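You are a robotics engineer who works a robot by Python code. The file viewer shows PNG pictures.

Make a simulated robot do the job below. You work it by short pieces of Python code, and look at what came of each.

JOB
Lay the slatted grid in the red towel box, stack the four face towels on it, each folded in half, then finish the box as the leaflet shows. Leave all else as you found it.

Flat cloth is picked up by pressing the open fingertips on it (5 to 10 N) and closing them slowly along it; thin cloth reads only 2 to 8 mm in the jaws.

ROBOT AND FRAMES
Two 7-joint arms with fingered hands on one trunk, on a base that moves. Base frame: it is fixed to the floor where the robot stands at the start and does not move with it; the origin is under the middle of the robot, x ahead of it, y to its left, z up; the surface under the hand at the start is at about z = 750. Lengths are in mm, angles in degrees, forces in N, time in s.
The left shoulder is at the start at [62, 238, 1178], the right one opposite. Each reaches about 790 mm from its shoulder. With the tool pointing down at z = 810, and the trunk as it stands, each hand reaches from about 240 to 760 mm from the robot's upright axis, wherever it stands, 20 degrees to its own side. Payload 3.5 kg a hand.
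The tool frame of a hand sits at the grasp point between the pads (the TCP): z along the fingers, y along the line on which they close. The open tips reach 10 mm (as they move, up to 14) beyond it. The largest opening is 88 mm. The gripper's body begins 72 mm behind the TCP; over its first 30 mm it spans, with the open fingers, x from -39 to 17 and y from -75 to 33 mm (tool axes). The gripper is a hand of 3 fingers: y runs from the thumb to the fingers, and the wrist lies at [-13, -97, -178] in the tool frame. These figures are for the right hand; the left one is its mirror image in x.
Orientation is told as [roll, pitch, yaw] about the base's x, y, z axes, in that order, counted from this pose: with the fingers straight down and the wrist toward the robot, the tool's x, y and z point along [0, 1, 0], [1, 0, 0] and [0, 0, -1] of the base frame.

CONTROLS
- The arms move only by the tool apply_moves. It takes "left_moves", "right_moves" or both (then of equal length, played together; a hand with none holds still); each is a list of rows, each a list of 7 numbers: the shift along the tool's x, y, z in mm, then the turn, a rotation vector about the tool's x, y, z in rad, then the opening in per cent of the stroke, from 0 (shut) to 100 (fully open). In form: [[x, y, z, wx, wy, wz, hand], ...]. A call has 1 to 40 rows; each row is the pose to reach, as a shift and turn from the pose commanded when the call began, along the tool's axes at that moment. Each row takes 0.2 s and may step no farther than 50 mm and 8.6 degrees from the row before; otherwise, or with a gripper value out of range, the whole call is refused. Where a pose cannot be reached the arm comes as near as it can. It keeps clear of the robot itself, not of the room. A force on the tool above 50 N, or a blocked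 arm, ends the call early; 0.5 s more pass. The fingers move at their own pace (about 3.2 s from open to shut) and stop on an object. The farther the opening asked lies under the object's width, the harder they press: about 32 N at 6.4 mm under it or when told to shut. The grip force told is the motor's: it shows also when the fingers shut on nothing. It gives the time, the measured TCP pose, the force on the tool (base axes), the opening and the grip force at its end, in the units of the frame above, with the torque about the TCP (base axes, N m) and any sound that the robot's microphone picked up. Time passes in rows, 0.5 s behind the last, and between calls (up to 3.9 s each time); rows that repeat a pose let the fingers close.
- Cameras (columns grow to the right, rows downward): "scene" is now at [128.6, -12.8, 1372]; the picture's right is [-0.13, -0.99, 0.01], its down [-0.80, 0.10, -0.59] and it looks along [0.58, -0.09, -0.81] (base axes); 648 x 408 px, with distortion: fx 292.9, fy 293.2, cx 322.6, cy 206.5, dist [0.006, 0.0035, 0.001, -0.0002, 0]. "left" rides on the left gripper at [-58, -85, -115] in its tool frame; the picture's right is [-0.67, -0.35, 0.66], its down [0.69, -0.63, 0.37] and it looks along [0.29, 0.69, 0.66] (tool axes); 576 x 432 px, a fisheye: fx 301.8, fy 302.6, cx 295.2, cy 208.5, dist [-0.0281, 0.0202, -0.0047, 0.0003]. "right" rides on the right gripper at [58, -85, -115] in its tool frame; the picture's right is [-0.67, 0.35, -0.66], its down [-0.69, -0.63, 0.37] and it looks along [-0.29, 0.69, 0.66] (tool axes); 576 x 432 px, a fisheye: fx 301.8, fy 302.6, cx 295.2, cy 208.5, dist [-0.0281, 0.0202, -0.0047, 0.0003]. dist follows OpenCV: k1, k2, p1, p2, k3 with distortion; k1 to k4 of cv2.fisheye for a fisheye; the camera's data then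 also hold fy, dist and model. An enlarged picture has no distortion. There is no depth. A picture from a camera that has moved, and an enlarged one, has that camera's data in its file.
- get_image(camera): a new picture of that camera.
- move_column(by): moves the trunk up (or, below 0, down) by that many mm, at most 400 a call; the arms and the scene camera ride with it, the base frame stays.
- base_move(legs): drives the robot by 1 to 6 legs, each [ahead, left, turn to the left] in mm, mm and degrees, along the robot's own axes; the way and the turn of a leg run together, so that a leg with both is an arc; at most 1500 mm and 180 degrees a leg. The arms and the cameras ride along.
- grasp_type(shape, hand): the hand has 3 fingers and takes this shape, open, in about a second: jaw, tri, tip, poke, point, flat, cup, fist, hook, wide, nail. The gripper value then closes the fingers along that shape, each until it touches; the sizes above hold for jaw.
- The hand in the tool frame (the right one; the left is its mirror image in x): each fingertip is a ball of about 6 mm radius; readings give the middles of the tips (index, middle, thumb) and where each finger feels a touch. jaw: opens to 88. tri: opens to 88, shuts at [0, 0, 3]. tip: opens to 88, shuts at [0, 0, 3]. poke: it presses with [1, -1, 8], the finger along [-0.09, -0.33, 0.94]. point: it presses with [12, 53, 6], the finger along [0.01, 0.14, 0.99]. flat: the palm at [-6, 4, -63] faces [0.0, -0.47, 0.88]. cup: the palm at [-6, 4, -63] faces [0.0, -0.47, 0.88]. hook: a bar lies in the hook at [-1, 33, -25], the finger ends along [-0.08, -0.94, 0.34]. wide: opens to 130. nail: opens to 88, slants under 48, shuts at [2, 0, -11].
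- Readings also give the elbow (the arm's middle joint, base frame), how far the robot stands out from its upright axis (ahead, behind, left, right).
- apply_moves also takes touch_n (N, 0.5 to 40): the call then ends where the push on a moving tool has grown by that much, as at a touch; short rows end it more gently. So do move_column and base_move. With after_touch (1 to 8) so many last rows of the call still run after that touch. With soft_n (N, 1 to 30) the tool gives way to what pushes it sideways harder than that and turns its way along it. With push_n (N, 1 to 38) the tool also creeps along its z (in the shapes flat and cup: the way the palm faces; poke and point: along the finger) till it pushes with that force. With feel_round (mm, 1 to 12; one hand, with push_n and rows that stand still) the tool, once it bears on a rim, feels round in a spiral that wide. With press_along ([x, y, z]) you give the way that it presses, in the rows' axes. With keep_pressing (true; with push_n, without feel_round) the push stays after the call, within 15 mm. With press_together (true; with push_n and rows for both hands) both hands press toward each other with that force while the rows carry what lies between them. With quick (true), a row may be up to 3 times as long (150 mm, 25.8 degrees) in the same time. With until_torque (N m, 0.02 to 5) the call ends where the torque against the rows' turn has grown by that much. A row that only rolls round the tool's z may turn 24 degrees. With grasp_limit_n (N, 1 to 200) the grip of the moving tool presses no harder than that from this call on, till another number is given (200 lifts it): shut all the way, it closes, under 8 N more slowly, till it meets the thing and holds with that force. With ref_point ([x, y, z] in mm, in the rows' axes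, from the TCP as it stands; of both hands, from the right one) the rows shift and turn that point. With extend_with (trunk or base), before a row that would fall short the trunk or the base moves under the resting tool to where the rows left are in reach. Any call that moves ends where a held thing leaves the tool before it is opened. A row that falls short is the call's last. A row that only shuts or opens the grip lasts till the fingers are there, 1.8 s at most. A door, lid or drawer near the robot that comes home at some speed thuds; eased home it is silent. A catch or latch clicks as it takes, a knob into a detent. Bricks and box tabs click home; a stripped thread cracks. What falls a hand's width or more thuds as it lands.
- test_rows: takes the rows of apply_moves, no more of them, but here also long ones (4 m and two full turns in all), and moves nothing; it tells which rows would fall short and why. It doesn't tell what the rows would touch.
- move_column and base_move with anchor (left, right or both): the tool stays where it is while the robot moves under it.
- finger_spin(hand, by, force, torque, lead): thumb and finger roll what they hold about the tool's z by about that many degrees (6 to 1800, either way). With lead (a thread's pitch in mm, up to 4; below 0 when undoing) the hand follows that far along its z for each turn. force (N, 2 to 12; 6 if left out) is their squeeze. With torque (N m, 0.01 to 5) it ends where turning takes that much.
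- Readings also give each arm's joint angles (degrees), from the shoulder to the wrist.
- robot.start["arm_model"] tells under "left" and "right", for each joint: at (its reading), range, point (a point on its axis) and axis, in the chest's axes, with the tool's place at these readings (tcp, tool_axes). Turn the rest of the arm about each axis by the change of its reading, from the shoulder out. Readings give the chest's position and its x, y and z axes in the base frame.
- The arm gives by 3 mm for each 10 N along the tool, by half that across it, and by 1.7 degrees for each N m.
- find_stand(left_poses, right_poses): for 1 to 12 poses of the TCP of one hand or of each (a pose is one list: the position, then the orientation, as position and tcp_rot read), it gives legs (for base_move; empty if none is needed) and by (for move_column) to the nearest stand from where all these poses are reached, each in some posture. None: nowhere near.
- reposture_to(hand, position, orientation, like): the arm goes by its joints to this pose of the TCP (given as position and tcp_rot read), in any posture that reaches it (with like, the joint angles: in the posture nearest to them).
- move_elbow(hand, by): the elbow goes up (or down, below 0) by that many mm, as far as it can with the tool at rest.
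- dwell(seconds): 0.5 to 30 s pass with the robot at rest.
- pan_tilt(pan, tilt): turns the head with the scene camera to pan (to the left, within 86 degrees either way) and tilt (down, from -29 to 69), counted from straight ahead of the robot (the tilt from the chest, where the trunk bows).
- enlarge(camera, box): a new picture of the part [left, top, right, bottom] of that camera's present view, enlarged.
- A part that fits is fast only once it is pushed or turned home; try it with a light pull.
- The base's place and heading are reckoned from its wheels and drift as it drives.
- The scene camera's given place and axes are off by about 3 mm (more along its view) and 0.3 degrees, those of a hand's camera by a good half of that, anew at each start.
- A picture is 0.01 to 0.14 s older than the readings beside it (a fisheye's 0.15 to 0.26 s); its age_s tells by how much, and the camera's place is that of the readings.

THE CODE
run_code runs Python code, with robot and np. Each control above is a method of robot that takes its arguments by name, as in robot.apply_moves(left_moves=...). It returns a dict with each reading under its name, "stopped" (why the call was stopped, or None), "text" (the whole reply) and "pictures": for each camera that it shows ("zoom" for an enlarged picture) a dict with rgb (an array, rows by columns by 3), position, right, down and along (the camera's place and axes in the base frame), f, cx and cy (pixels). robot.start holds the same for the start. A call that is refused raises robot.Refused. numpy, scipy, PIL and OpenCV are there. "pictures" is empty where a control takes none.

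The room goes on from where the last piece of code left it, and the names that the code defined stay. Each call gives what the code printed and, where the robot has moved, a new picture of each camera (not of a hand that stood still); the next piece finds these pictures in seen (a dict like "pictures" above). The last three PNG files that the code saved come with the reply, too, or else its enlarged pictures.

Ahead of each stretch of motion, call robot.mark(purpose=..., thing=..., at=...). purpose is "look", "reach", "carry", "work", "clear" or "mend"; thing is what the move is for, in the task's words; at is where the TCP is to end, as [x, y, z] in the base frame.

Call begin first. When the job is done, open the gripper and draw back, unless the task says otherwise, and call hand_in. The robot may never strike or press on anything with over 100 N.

Request:
begin()

```text
The code runs in /workdir/runs/start0.
time_s: 0.0
left_position: [556.9, -23.3, 998.5]
left_tcp_rot: [0.1, 0.0, 0.0]
left_wrist_force: [0.0, 0.0, 0.0]
left_moment: [0.0, 0.0, 0.0]
left_opening: 87.6
left_grasp_force: 0.1
left_shape: jaw
left_fingertips: [[-4.3, 49.4, 0.9], [7.8, 50.2, 3.1], [-0.1, -49.2, 1.8]]
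left_joint angles: [59.1, -7.8, -15.5, 86.8, 39.3, -130.3, 78.7]
left_elbow: [289.0, 143.0, 1002.0]
right_position: [338.5, -382.6, 868.4]
right_tcp_rot: [0.0, 0.0, 0.1]
right_wrist_force: [0.0, 0.0, 0.0]
right_moment: [0.0, 0.0, 0.0]
right_opening: 87.6
right_grasp_force: 0.1
right_shape: jaw
right_fingertips: [[4.9, 49.8, 2.0], [-9.1, 49.5, 4.1], [0.7, -49.8, 1.2]]
right_joint angles: [-18.8, 101.6, -11.9, 134.2, 37.0, -42.8, 89.4]
right_elbow: [58.0, -538.0, 1218.0]
trunk travel left (down, up): [-250.0, 205.0]
robot x, y, heading: [-2.4, -0.6, -0.2]
stands out: [620.0, 230.0, 310.0, 610.0]
chest position: [6.5, -2.2, 1173.6]
chest axes: [[0.9935, 0.0002, -0.1141], [0.0, 1.0, 0.0019], [0.1141, -0.0018, 0.9935]]
head pan, tilt: [-7.5, 47.3]
at 0 s; pictures: scene, right, left
```

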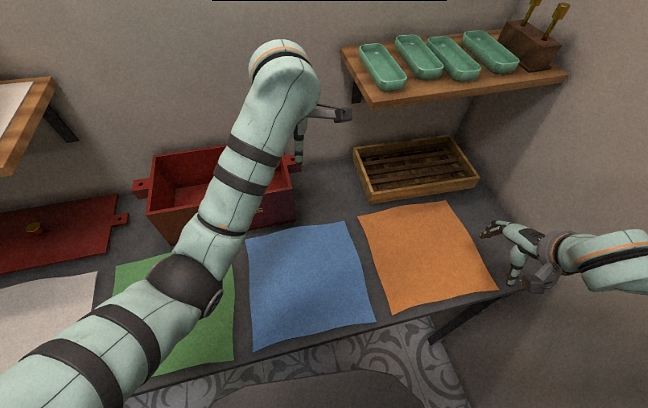

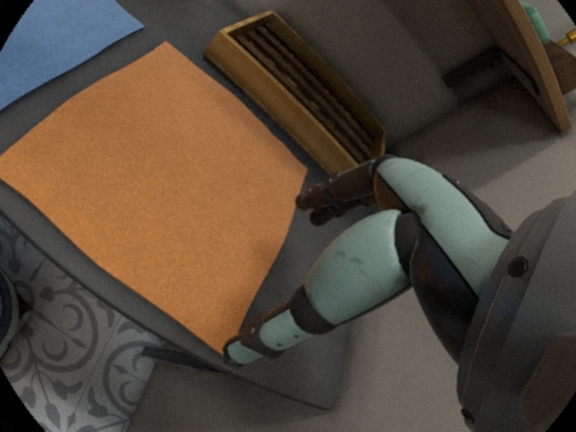

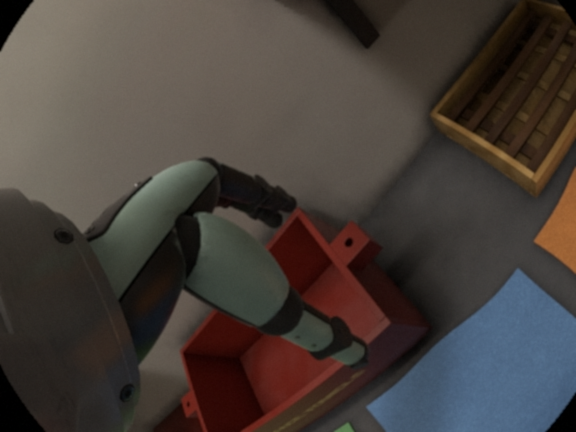

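```python
import numpy as np, json
from PIL import Image
print(robot.start.keys())
print({k:v for k,v in robot.start['pictures']['scene'].items() if k!='rgb'})
print(robot.start['arm_model'])
r=robot.enlarge(camera='scene',box=[330,0,600,220])
Image.fromarray(r['pictures']['zoom']['rgb']).save('a.png')
r=robot.enlarge(camera='scene',box=[0,50,320,290])
Image.fromarray(r['pictures']['zoom']['rgb']).save('b.png')
print({k:v for k,v in r['pictures']['zoom'].items() if k!='rgb'}, r['pictures']['zoom']['rgb'].shape)
```

```text
dict_keys(['stopped', 'text', 'time_s', 'left_position', 'left_tcp_rot', 'left_wrist_force', 'left_moment', 'left_opening', 'left_grasp_force', 'left_shape', 'left_fingertips', 'left_joint angles', 'left_elbow', 'right_position', 'right_tcp_rot', 'right_wrist_force', 'right_moment', 'right_opening', 'right_grasp_force', 'right_shape', 'right_fingertips', 'right_joint angles', 'right_elbow', 'trunk travel left (down, up)', 'robot x, y, heading', 'stands out', 'chest position', 'chest axes', 'head pan, tilt', 'pictures', 'arm_model'])
{'position': array([ 128.6,  -12.8, 1372. ]), 'right': array([-0.1291, -0.9916,  0.013 ]), 'down': array([-0.8012,  0.0966, -0.5906]), 'along': array([ 0.5844, -0.0866, -0.8069]), 'f': 292.9, 'cx': 322.6, 'cy': 206.5, 'fy': 293.2, 'dist': array([ 0.006 ,  0.0035,  0.001 , -0.0002,  0.    ]), 'model': 'radial', 'age_s': 0.02}
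{'left': {'at': [59.13, -7.77, -15.54, 86.84, 39.32, -130.25, 78.68], 'range': [[-66.0, 170.0], [-23.0, 147.0], [-147.0, 147.0], [2.0, 144.0], [-164.0, 164.0], [-164.0, 164.0], [-172.0, 172.0]], 'point': [[37.2, 175.2, 0.6], [54.3, 239.7, 9.8], [124.7, 215.6, -41.4], [300.4, 145.1, -138.4], [362.3, 91.9, -88.1], [447.4, -6.5, 56.4], [485.4, -6.6, 16.6]], 'axis': [[0.0005, -0.9559, -0.2938], [0.5111, -0.2523, 0.8217], [-0.7794, 0.2669, 0.5668], [-0.486, -0.8285, -0.2781], [-0.4377, 0.5062, -0.7431], [-0.9596, -0.1705, -0.224], [-0.6904, 0.0018, 0.7234]], 'slides': [False, False, False, False, False, False, False], 'tcp': [564.3, -19.6, -109.0], 'tool_axes': [[0.0, 1.0, -0.0025], [0.9933, 0.0003, 0.1161], [0.1161, -0.0025, -0.9932]]}, 'right': {'at': [-18.8, 101.65, -11.93, 134.17, 36.99, -42.81, 89.43], 'range': [[-66.0, 170.0], [-23.0, 147.0], [-147.0, 147.0], [2.0, 144.0], [-164.0, 164.0], [-164.0, 164.0], [-172.0, 172.0]], 'point': [[37.2, -170.8, 1.3], [30.7, -237.9, 2.4], [27.9, -326.2, 21.3], [46.0, -536.1, 51.0], [121.2, -505.4, 0.0], [245.5, -391.5, -96.8], [283.5, -391.6, -136.6]], 'axis': [[-0.0009, -0.9548, 0.2973], [-0.9473, 0.096, 0.3056], [-0.0318, -0.9775, 0.2086], [0.5077, 0.164, 0.8458], [0.6397, 0.5859, -0.4976], [0.9718, -0.007, 0.2358], [0.6903, -0.0022, -0.7235]], 'slides': [False, False, False, False, False, False, False], 'tcp': [362.4, -379.4, -262.2], 'tool_axes': [[-0.0007, 1.0, -0.0037], [0.9933, 0.0011, 0.1158], [0.1158, -0.0036, -0.9933]]}}
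{'position': array([ 128.6,  -12.8, 1372. ]), 'right': array([-0.1291, -0.9916,  0.013 ]), 'down': array([-0.8012,  0.0966, -0.5906]), 'along': array([ 0.5844, -0.0866, -0.8069]), 'f': 502.0, 'cx': 556.2, 'cy': 267.8, 'age_s': 0.02} (411, 648, 3)
at 0 s; pictures: a.png, b.png
```

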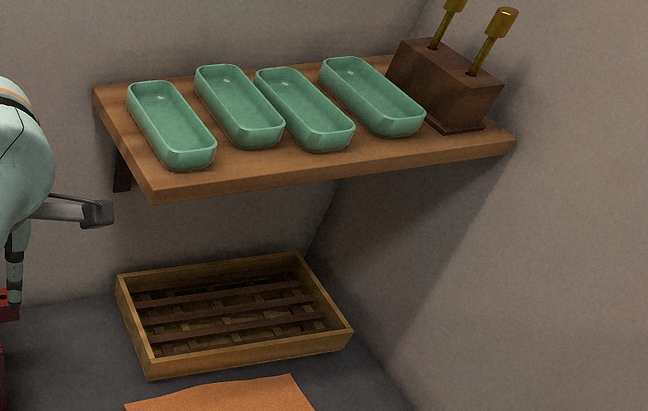

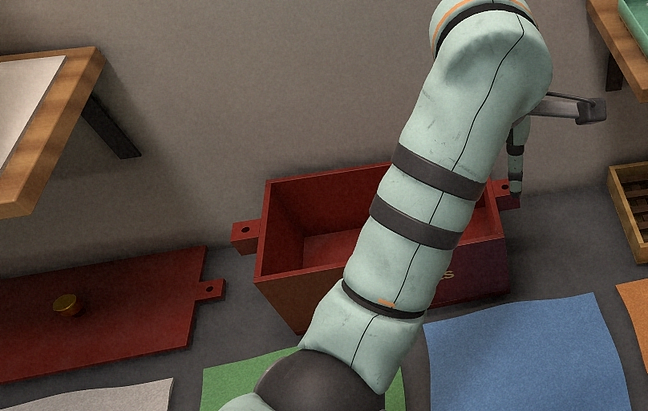

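```python
S0=robot.start['pictures']
robot.mark(purpose='look',thing='leaflet',at=[556.9,-23.3,998.5])
r=robot.pan_tilt(pan=38,tilt=35)
print(r['text'])
S1=r['pictures'].get('scene')
```

```text
time_s: 1.5
left_position: [557.2, -23.3, 998.8]
left_tcp_rot: [0.1, 0.1, 0.0]
left_wrist_force: [0.0, 0.0, -0.2]
left_moment: [0.06, 0.0, -0.14]
left_opening: 87.6
left_grasp_force: 0.1
left_shape: jaw
left_fingertips: [[-4.3, 49.4, 0.9], [7.8, 50.2, 3.1], [-0.1, -49.2, 1.8]]
left_joint angles: [59.3, -7.8, -15.5, 86.7, 39.4, -130.3, 78.7]
left_elbow: [289.0, 143.0, 1003.0]
right_position: [338.2, -382.6, 868.4]
right_tcp_rot: [0.1, 0.1, 0.1]
right_wrist_force: [-1.2, 0.1, 0.2]
right_moment: [-0.1, -0.04, -0.01]
right_opening: 87.6
right_grasp_force: 0.2
right_shape: jaw
right_fingertips: [[4.9, 49.8, 2.0], [-9.1, 49.5, 4.1], [0.7, -49.8, 1.2]]
right_joint angles: [-18.9, 101.8, -11.9, 134.2, 37.0, -42.6, 89.5]
right_elbow: [58.0, -538.0, 1219.0]
trunk travel left (down, up): [-250.0, 205.0]
robot x, y, heading: [-2.4, -0.6, -0.2]
stands out: [620.0, 230.0, 310.0, 610.0]
chest position: [6.5, -2.2, 1173.6]
chest axes: [[0.9935, 0.0002, -0.1141], [0.0, 1.0, 0.0018], [0.1141, -0.0018, 0.9935]]
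head pan, tilt: [37.9, 35.0]
at 2 s; pictures: scene
```

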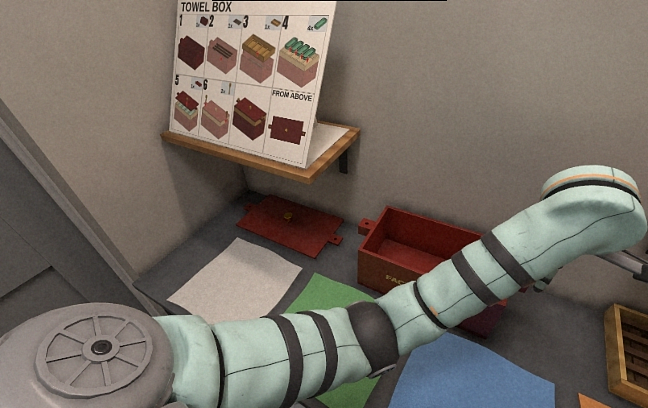

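```python
S1=seen['scene']
def zoom(cam,box,name,scale=1):
    r=robot.enlarge(camera=cam,box=box)
    p=r['pictures']['zoom']
    im=Image.fromarray(p['rgb'])
    if scale!=1: im=im.resize((int(im.width*scale),int(im.height*scale)),Image.LANCZOS)
    im.save(name); return p
zoom('scene',[160,0,340,170],'a.png',2)
zoom('scene',[170,8,260,78],'b.png',2)
zoom('scene',[235,10,335,90],'c.png',2)
```

```text
at 2 s; pictures: a.png, b.png, c.png
```

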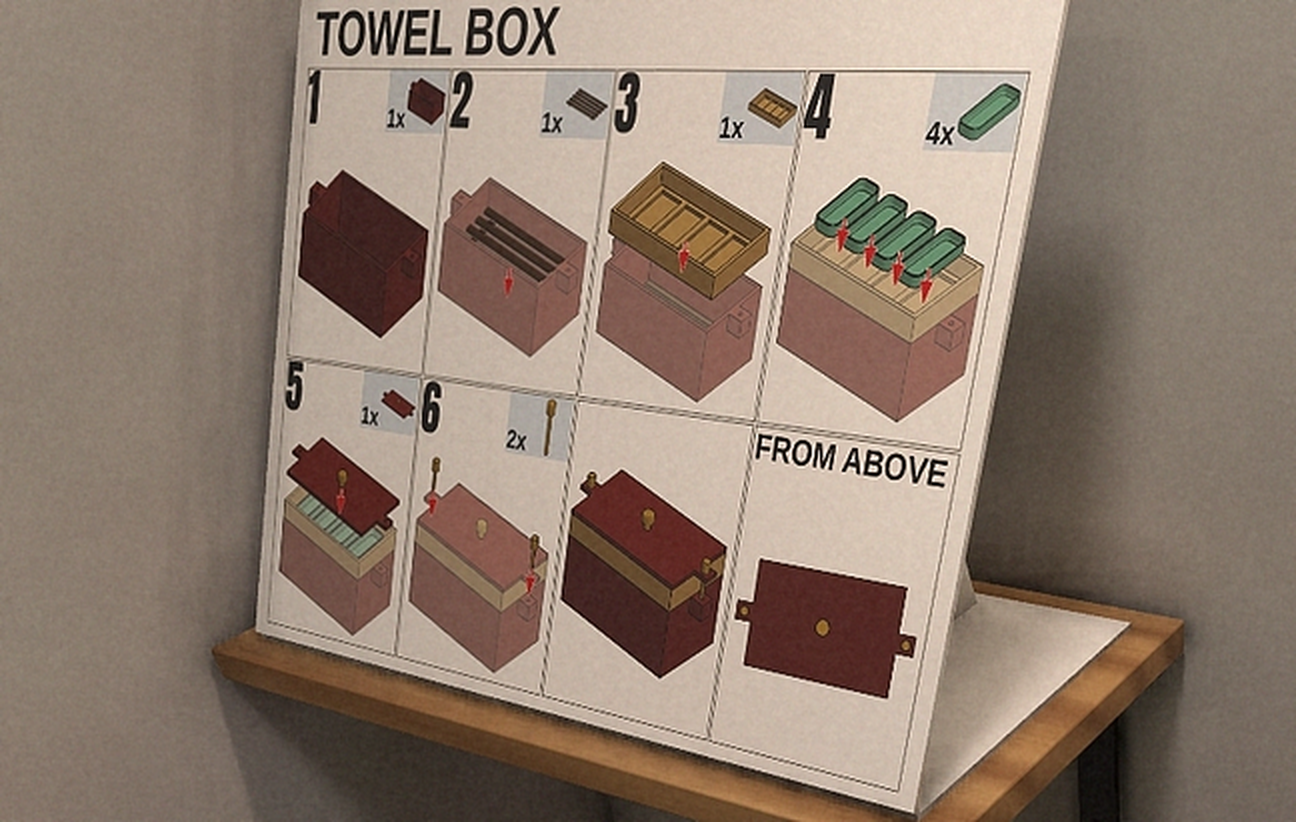

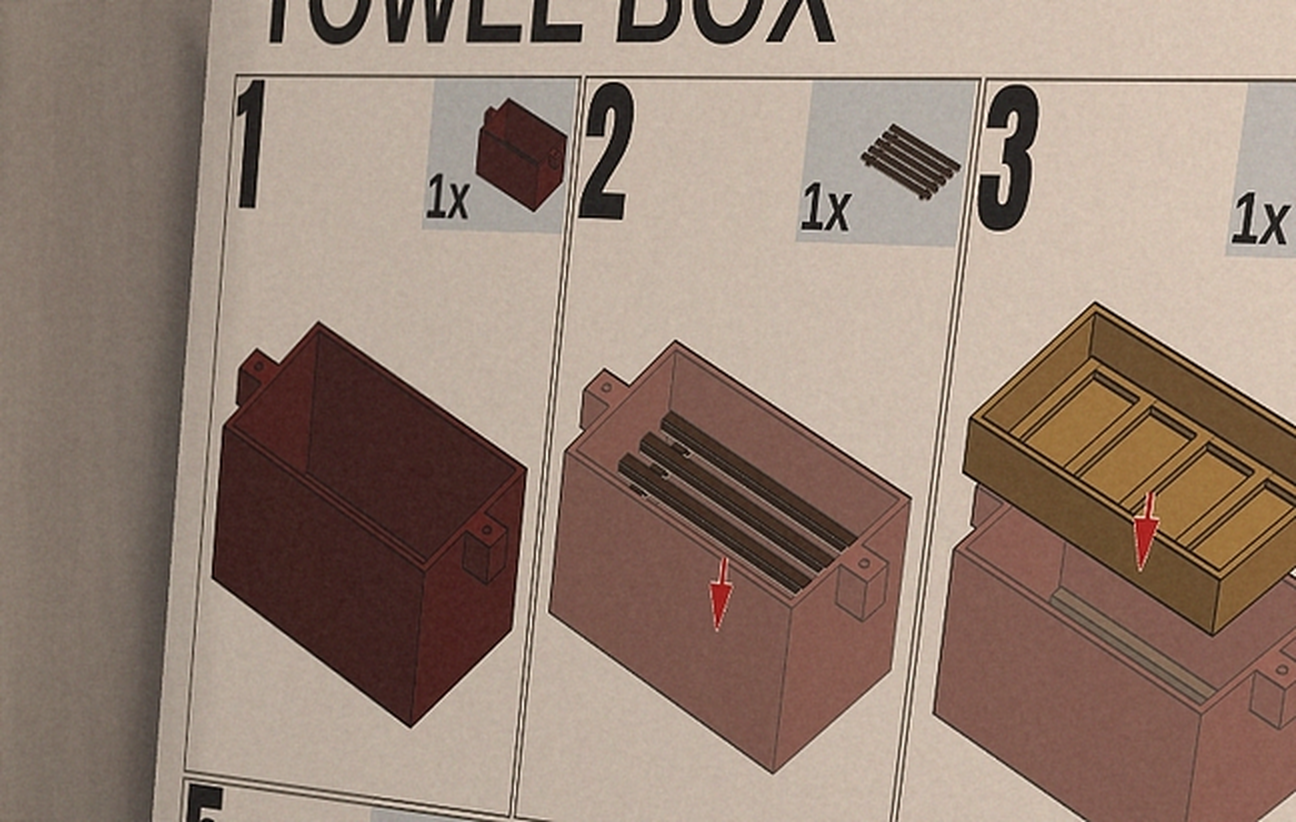

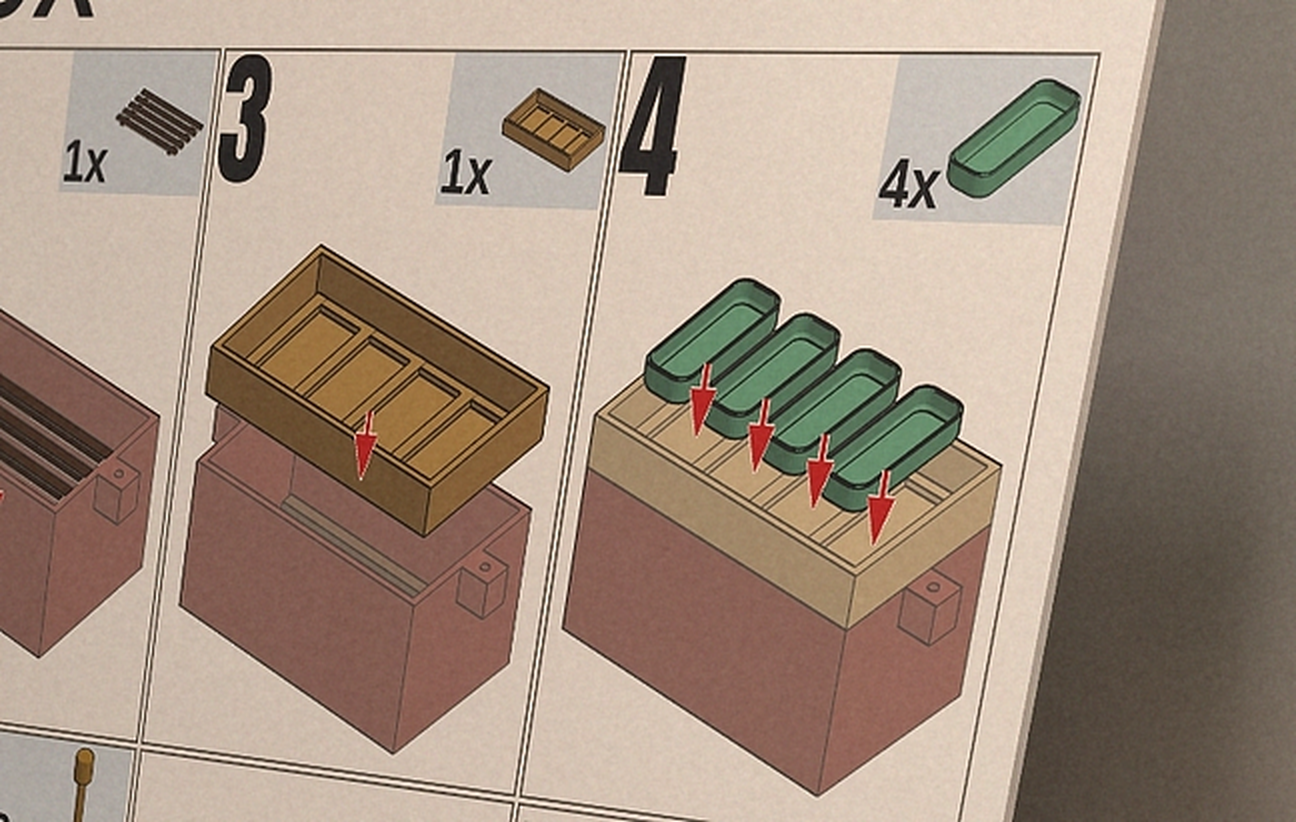

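```python
zoom('scene',[165,72,245,145],'a.png',2)
zoom('scene',[228,78,320,168],'b.png',2)
Zlid=zoom('scene',[220,180,480,320],'c.png',2)
```

```text
at 2 s; pictures: a.png, b.png, c.png
```

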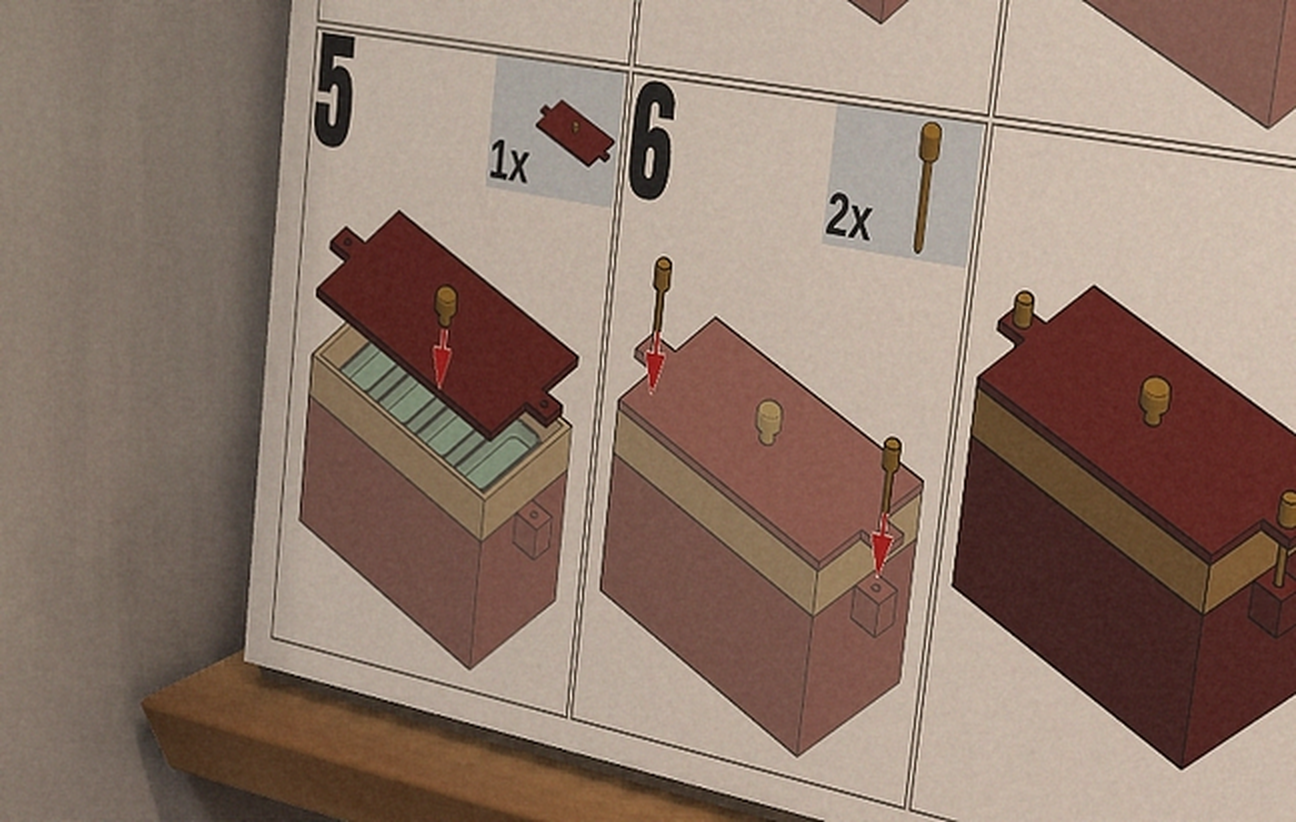

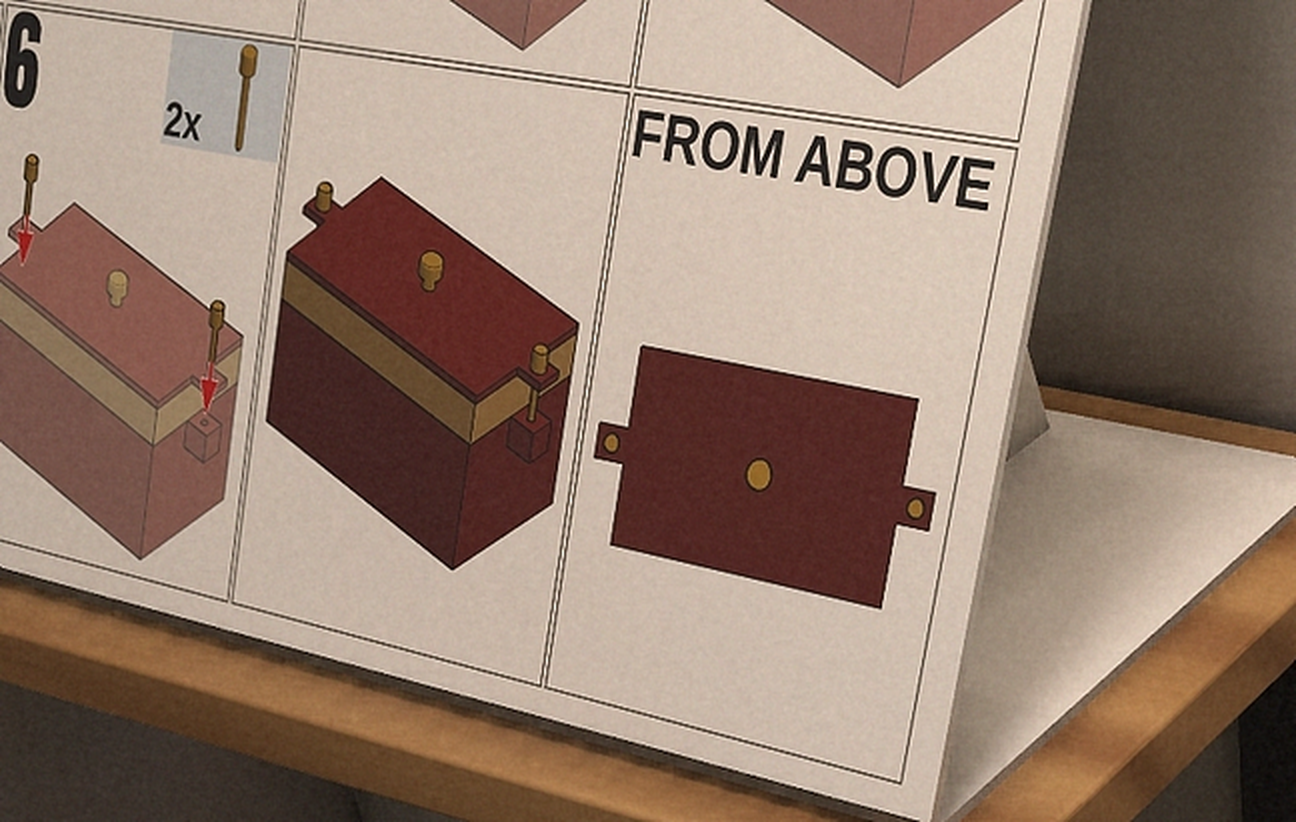

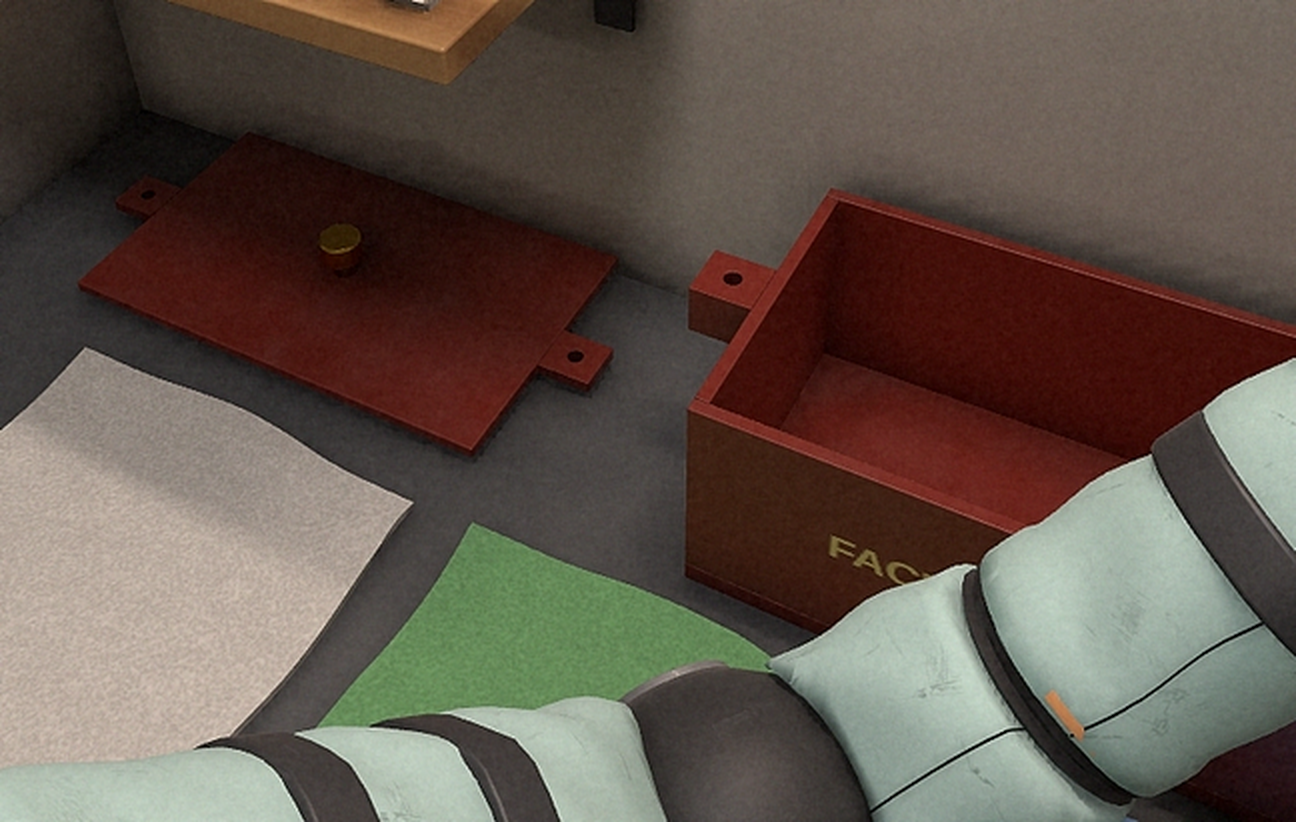

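```python
import cv2
from scipy.spatial.transform import Rotation as Rot
from scipy.optimize import least_squares
np.set_printoptions(precision=1,suppress=True,linewidth=160)
def Rc(p): return np.array([p['right'],p['down'],p['along']],float)
def KD(p):
    K=np.array([[p['f'],0,p['cx']],[0,p.get('fy',p['f']),p['cy']],[0,0,1.]])
    return K,np.array(p.get('dist',[0,0,0,0,0]),float)
def ray(p,uv):
    K,D=KD(p); pts=np.array(uv,float).reshape(-1,1,2)
    if p.get('model')=='fisheye': n=cv2.fisheye.undistortPoints(pts,K,D[:4])
    else: n=cv2.undistortPoints(pts,K,D)
    n=n.reshape(-1,2); d=np.c_[n,np.ones(len(n))]@Rc(p)
    d/=np.linalg.norm(d,axis=1)[:,None]
    return d if np.ndim(uv)>1 else d[0]
def onz(p,uv,z):
    d=ray(p,uv); o=np.array(p['position'],float)
    t=(z-o[2])/d[...,2]
    return o+d*(t[...,None] if np.ndim(t) else t)
def proj(p,P):
    K,D=KD(p); P=np.array(P,float); Q=(P.reshape(-1,3)-p['position'])@np.linalg.inv(Rc(p))
    if p.get('model')=='fisheye':
        r=np.hypot(Q[:,0],Q[:,1]); th=np.arctan2(r,Q[:,2])
        td=th*(1+D[0]*th**2+D[1]*th**4+D[2]*th**6+D[3]*th**8)
        uv=np.c_[K[0,0]*td*Q[:,0]/r+K[0,2],K[1,1]*td*Q[:,1]/r+K[1,2]]
    else:
        uv=cv2.projectPoints(Q,np.zeros(3),np.zeros(3),K,D)[0].reshape(-1,2)
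    return uv if P.ndim>1 else uv[0]
def tri(obs):
    A=np.zeros((3,3));b=np.zeros(3)
    for p,uv in obs:
        d=ray(p,uv);M=np.eye(3)-np.outer(d,d);A+=M;b+=M@p['position']
    X=np.linalg.solve(A,b)
    return X,[float(np.round(np.linalg.norm(np.cross(X-p['position'],ray(p,uv))),1)) for p,uv in obs]
def ortho(p,z,xr,yr,s=2,name=None,grid=50):
    # top view: up = +x, left = +y
    xs=np.arange(xr[1],xr[0],-1/s); ys=np.arange(yr[1],yr[0],-1/s)
    X,Y=np.meshgrid(xs,ys,indexing='ij')
    uv=proj(p,np.c_[X.ravel(),Y.ravel(),np.full(X.size,z)]).astype(np.float32)
    im=cv2.remap(np.ascontiguousarray(p['rgb']),uv[:,0].reshape(X.shape),uv[:,1].reshape(X.shape),cv2.INTER_CUBIC)
    raw=im.copy()
    if grid:
        ov=im.copy()
        for x in range(int(np.ceil(xr[0]/grid)*grid),int(xr[1])+1,grid):
            r=int(round((xr[1]-x)*s)); cv2.line(ov,(0,r),(im.shape[1],r),(255,255,0),1); cv2.putText(im,str(x),(2,r-2),0,0.4,(255,255,255),1); cv2.putText(ov,str(x),(2,r-2),0,0.4,(255,255,255),1)
        for y in range(int(np.ceil(yr[0]/grid)*grid),int(yr[1])+1,grid):
            c=int(round((yr[1]-y)*s)); cv2.line(ov,(c,0),(c,im.shape[0]),(255,255,0),1); cv2.putText(im,str(y),(c+2,12),0,0.4,(255,255,255),1); cv2.putText(ov,str(y),(c+2,12),0,0.4,(255,255,255),1)
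        im=cv2.addWeighted(im,0.7,ov,0.3,0)
    if name: Image.fromarray(im).save(name)
    return raw
def up(p,name,s=2,box=None,gain=1.0):
    im=p['rgb']
    if box: im=im[box[1]:box[3],box[0]:box[2]]
    im=cv2.resize(np.ascontiguousarray(im),None,fx=s,fy=s,interpolation=cv2.INTER_CUBIC)
    if gain!=1: im=(255*(im/255.)**(1/gain)).astype(np.uint8)
    Image.fromarray(im).save(name)
print(S0['left'].get('model'))
ortho(S0['scene'],750,(150,800),(-600,650),1.1,'a.png')
ortho(S1,750,(150,800),(-300,900),1.1,'b.png')
up(S0['left'],'c.png',2,gain=1.4)
```

```text
fisheye
at 2 s; pictures: a.png, b.png, c.png
```

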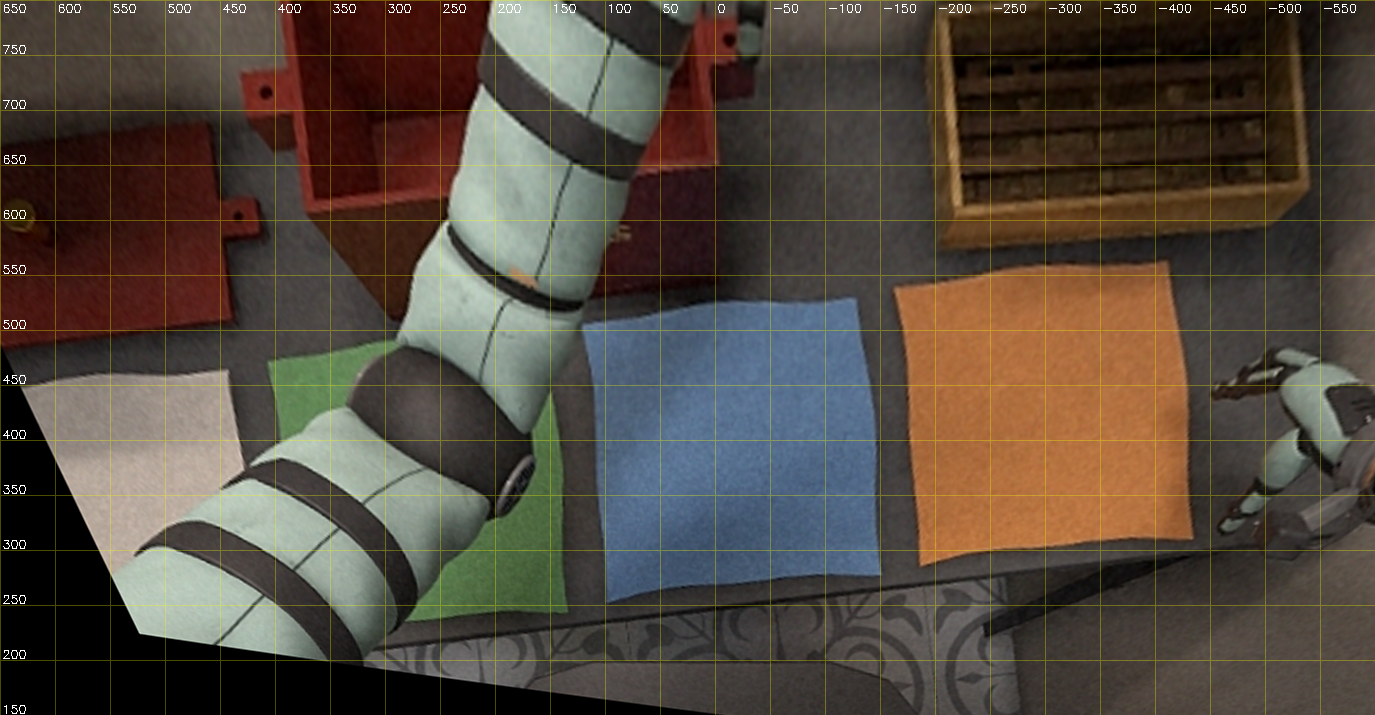

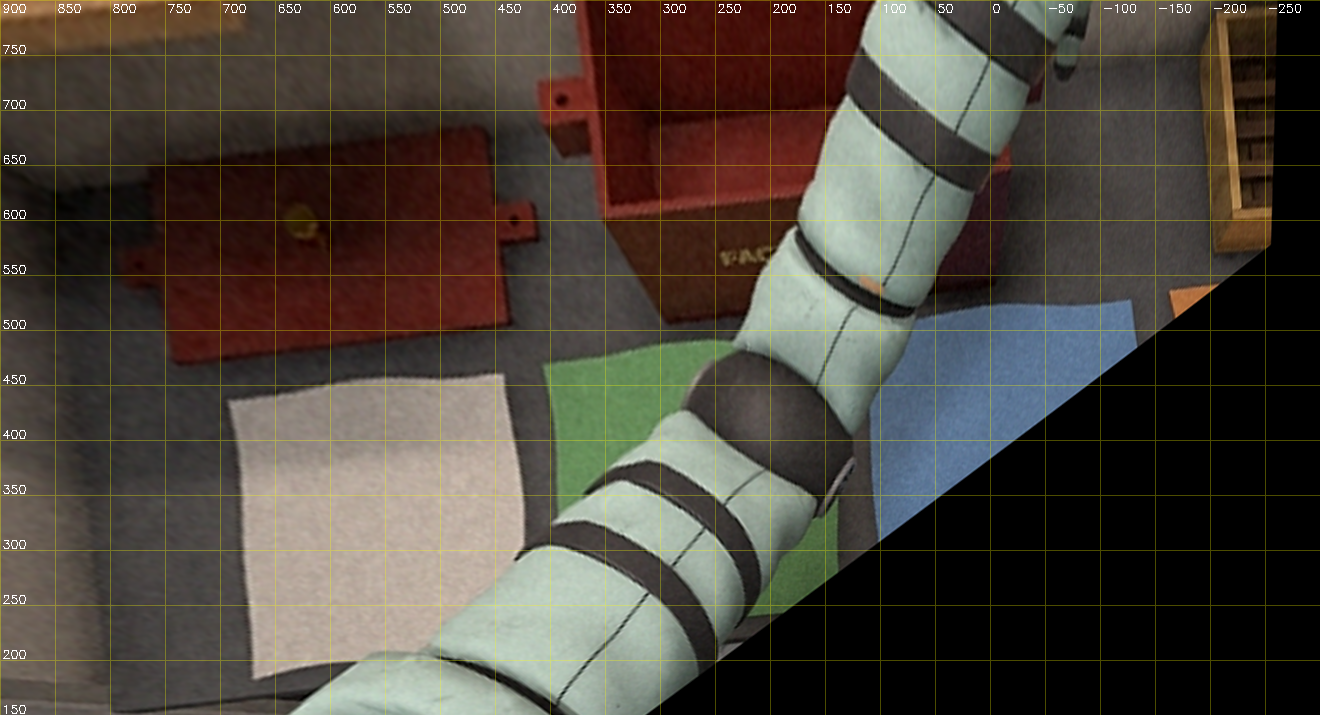

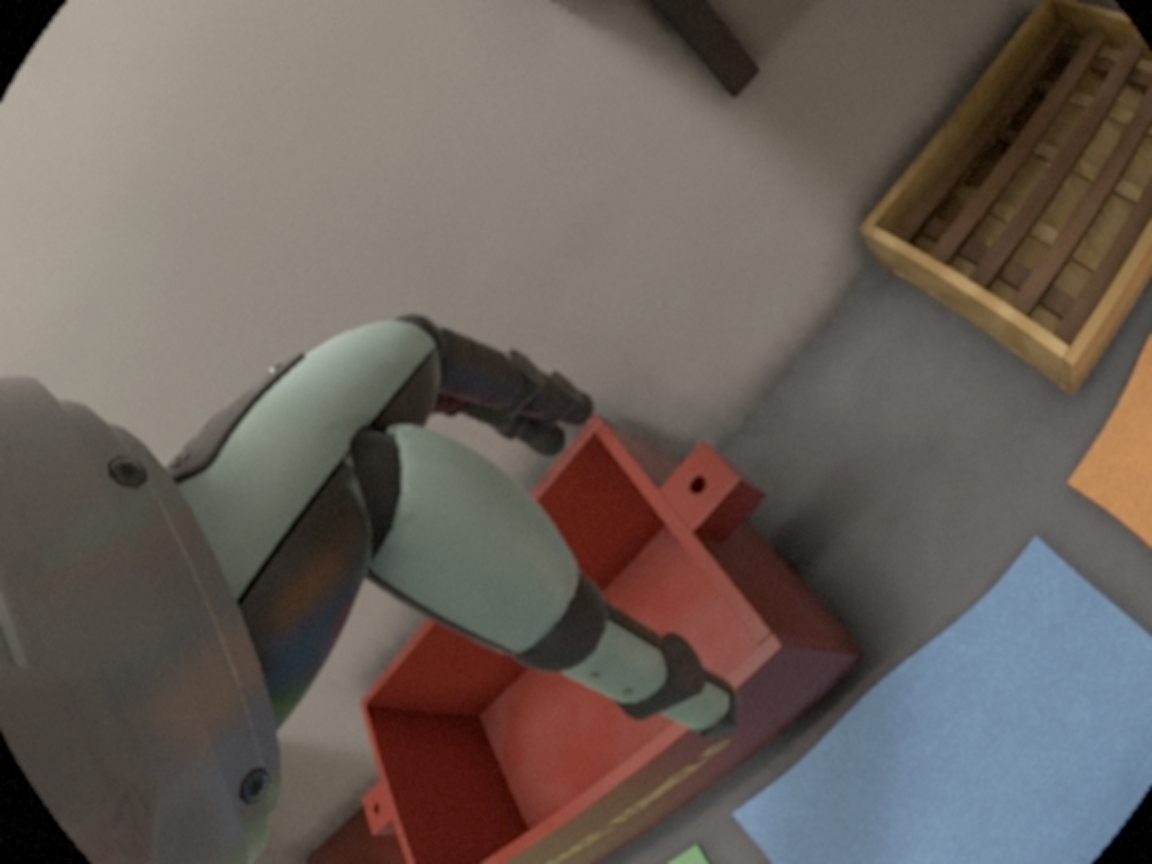

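```python
ZL=zoom('scene',[220,180,380,280],'c.png',1)
robot.mark(purpose='look',thing='slatted grid in the tray',at=[338.5,-382.6,868.4])
r=robot.pan_tilt(pan=-32,tilt=40)
S2=robot.get_image(camera='scene')['pictures']['scene']
up(S2,'a.png',2,gain=1.3)
uv=proj(S2,[670,-345,780]);print(uv)
Zt=zoom('scene',[int(uv[0]-80),int(uv[1]-55),int(uv[0]+80),int(uv[1]+55)],'b.png',2)
up(Zt,'b.png',2,gain=1.5)
up(S0['right'],'c.png',2,gain=1.4)
```

```text
[298.8 198. ]
at 3 s; pictures: scene, a.png, b.png, c.png
```

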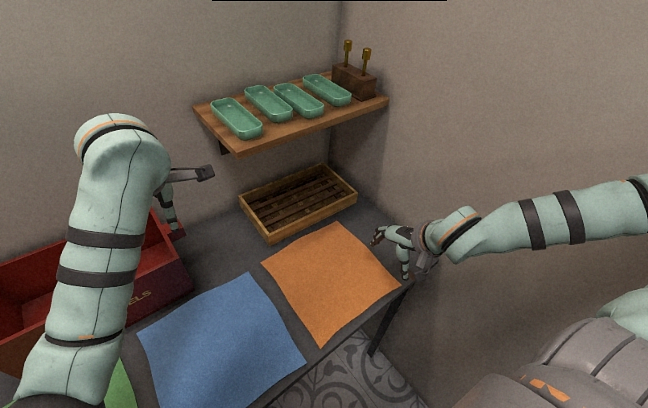

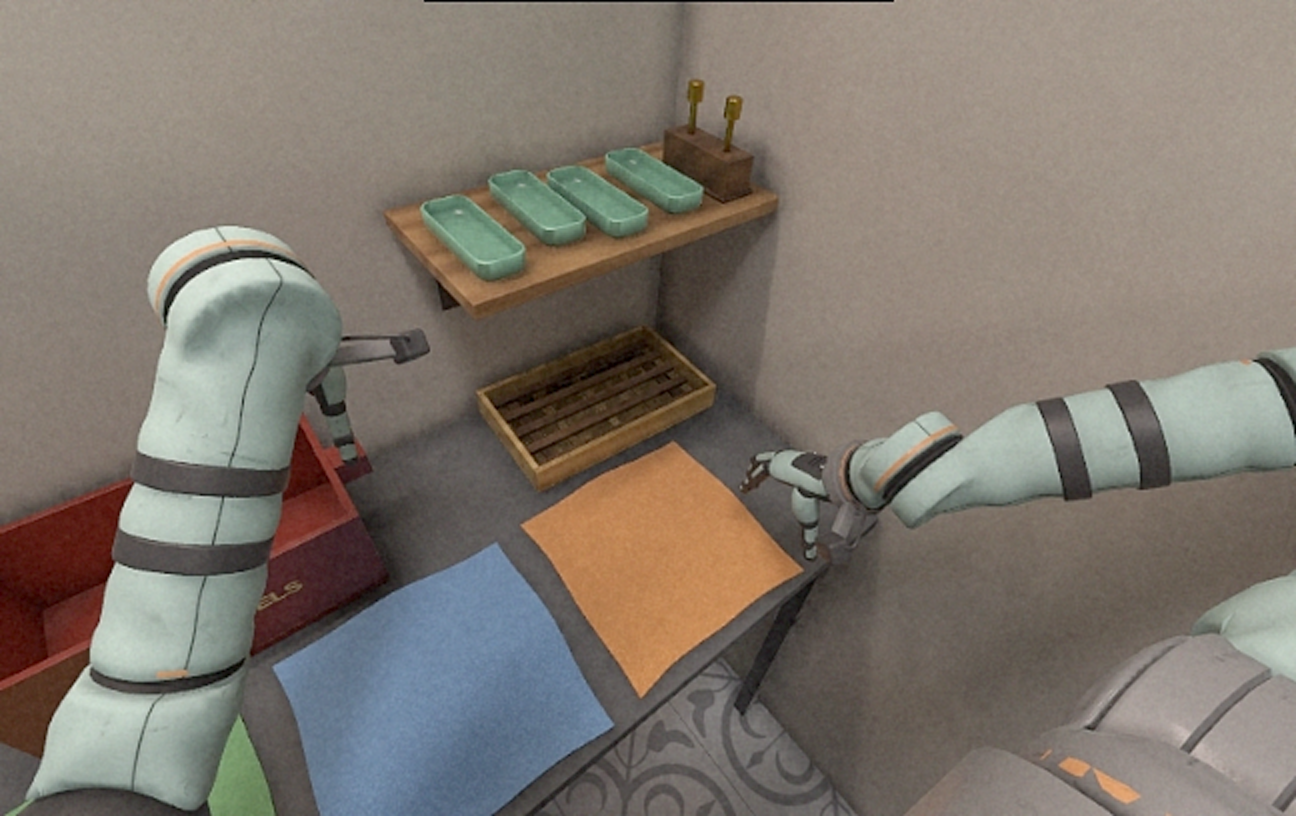

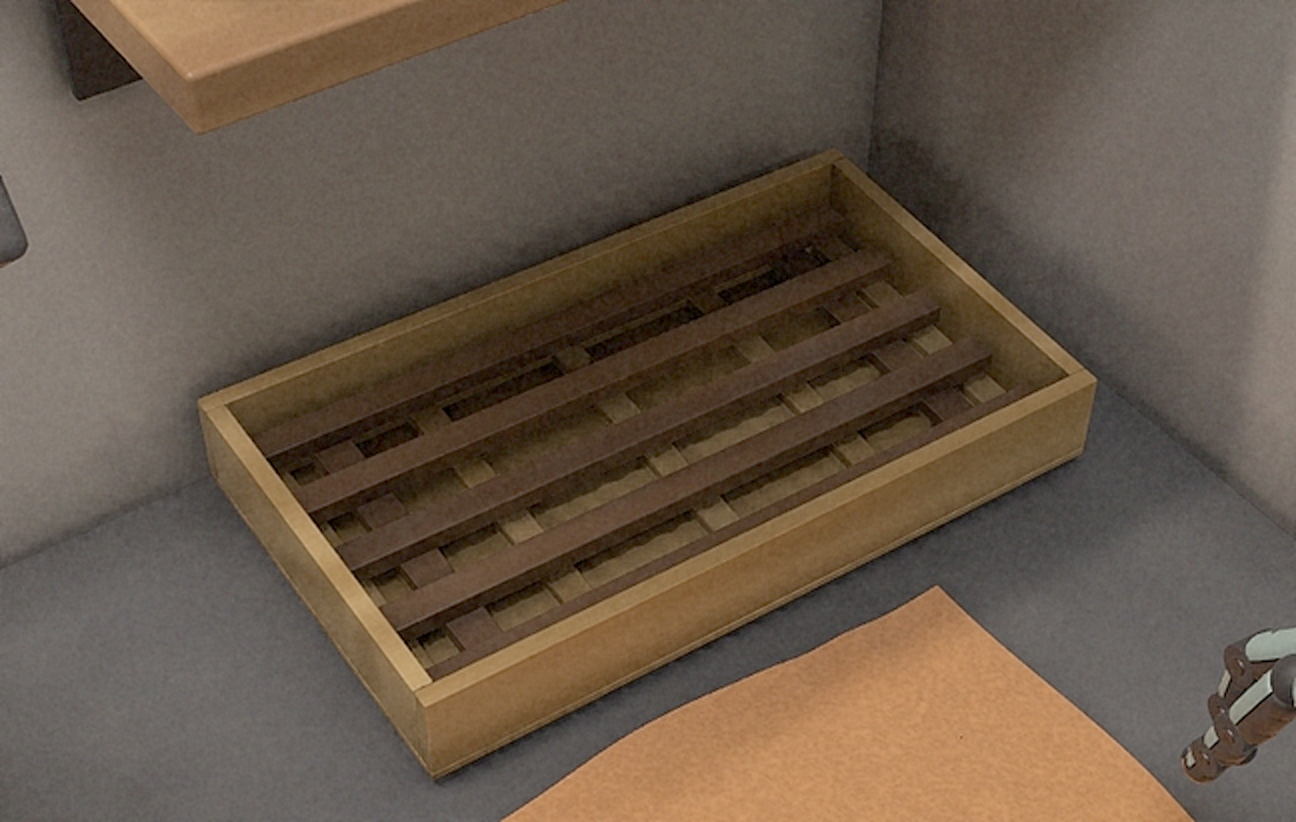

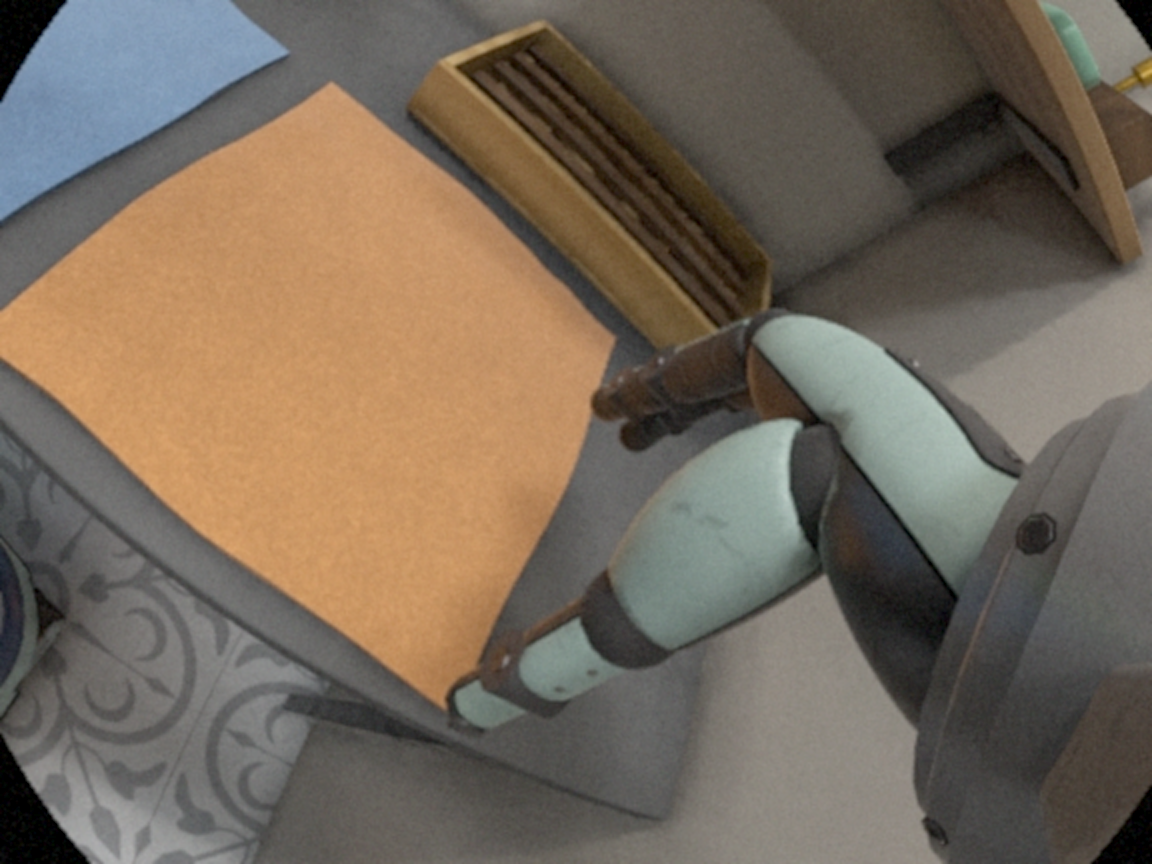

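```python
L0=S0['left'];R0=S0['right'];C0=S0['scene']
def h(u,v,s=2,o=(0,0)): return ((u+0.5)/s-0.5+o[0],(v+0.5)/s-0.5+o[1])
print('orange FL',tri([(S2,h(522,525)),(R0,h(332,82)),(L0,h(1068,483))]))
print('blue FR',tri([(S2,h(497,544)),(R0,h(289,53)),(L0,h(1036,536))]))
print('orange FR',tri([(S2,h(674,442)),(R0,h(615,339))]))
print('tray NL top',tri([(Zt,h(418,690)),(R0,h(440,61)),(L0,h(1069,366))]))
print('tray FL top',tri([(Zt,h(200,400)),(R0,h(543,20)),(L0,h(863,231))]))
print('tray FR top',tri([(Zt,h(835,150)),(R0,h(769,258))]))
print('tray NL bot',tri([(Zt,h(435,779)),(R0,h(409,108)),(L0,h(1072,392))]))
print('shelf FR top',tri([(S2,h(778,198)),(R0,h(1141,252))]))
print('shelf FR bot',tri([(S2,h(778,210)),(R0,h(1123,264))]))
print('table front right corner',onz(R0,h(664,819),750), onz(R0,h(700,660),750))
print('corner',onz(S2,h(655,335),750),onz(Zt,h(1100,385),750),onz(Zt,h(1290,535),750),onz(Zt,h(0,570),750),onz(Zt,h(200,483),750))
print('box NR top',tri([(S2,h(357,517)),(L0,h(779,646))]))
print('box NR bot',tri([(S2,h(388,580)),(L0,h(862,657))]))
print('box FR top',tri([(S2,h(303,414)),(L0,h(597,417))]))
print('box FL top',tri([(Zlid,h(832,189)),(L0,h(363,699))]))
print('box L hole',tri([(Zlid,h(733,279)),(L0,h(376,807))]))
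print('floor wall', onz(S2,h(740,712),0), onz(S2,h(855,810),0))
up(C0,'a.png',5,box=[120,130,330,260],gain=1.3)
```

```text
orange FL (array([ 537. , -163.2,  753.6]), [1.5, 1.9, 2.7])
blue FR (array([ 528.6, -127.5,  752.4]), [1.6, 2.1, 1.5])
orange FR (array([ 558.3, -409.2,  756.5]), [1.6, 1.6])
tray NL top (array([ 574.3, -202.2,  796. ]), [2.6, 1.9, 4.2])
tray FL top (array([ 743.9, -189.3,  796.9]), [1.0, 2.1, 3.1])
tray FR top (array([ 760.1, -482.3,  801.6]), [1.5, 1.5])
tray NL bot (array([ 572.7, -204.4,  753.4]), [1.8, 3.0, 1.6])
shelf FR top (array([ 595.6, -544.8, 1076.7]), [0.2, 0.2])
shelf FR bot (array([ 594.2, -546.5, 1061.8]), [0.9, 0.9])
table front right corner [ 320.7 -577.4  750. ] [ 420.  -564.6  750. ]
corner [ 785.5 -520.4  750. ] [ 625.1 -537.1  750. ] [ 517.1 -552.3  750. ] [ 741.5 -103.5  750. ] [ 749.6 -184.9  750. ]
box NR top (array([544.3,  -3.9, 877.3]), [0.6, 0.6])
box NR bot (array([543. ,  -3.3, 753.4]), [0.3, 0.3])
box FR top (array([707.9,  13.7, 885.5]), [0.6, 0.6])
box FL top (array([686.3, 315.4, 873.2]), [0.6, 0.6])
box L hole (array([594. , 321.6, 877.2]), [1.4, 1.4])
floor wall [ 343.1 -526.5    0. ] [  78.5 -613.9    0. ]
at 3 s; pictures: a.png
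```

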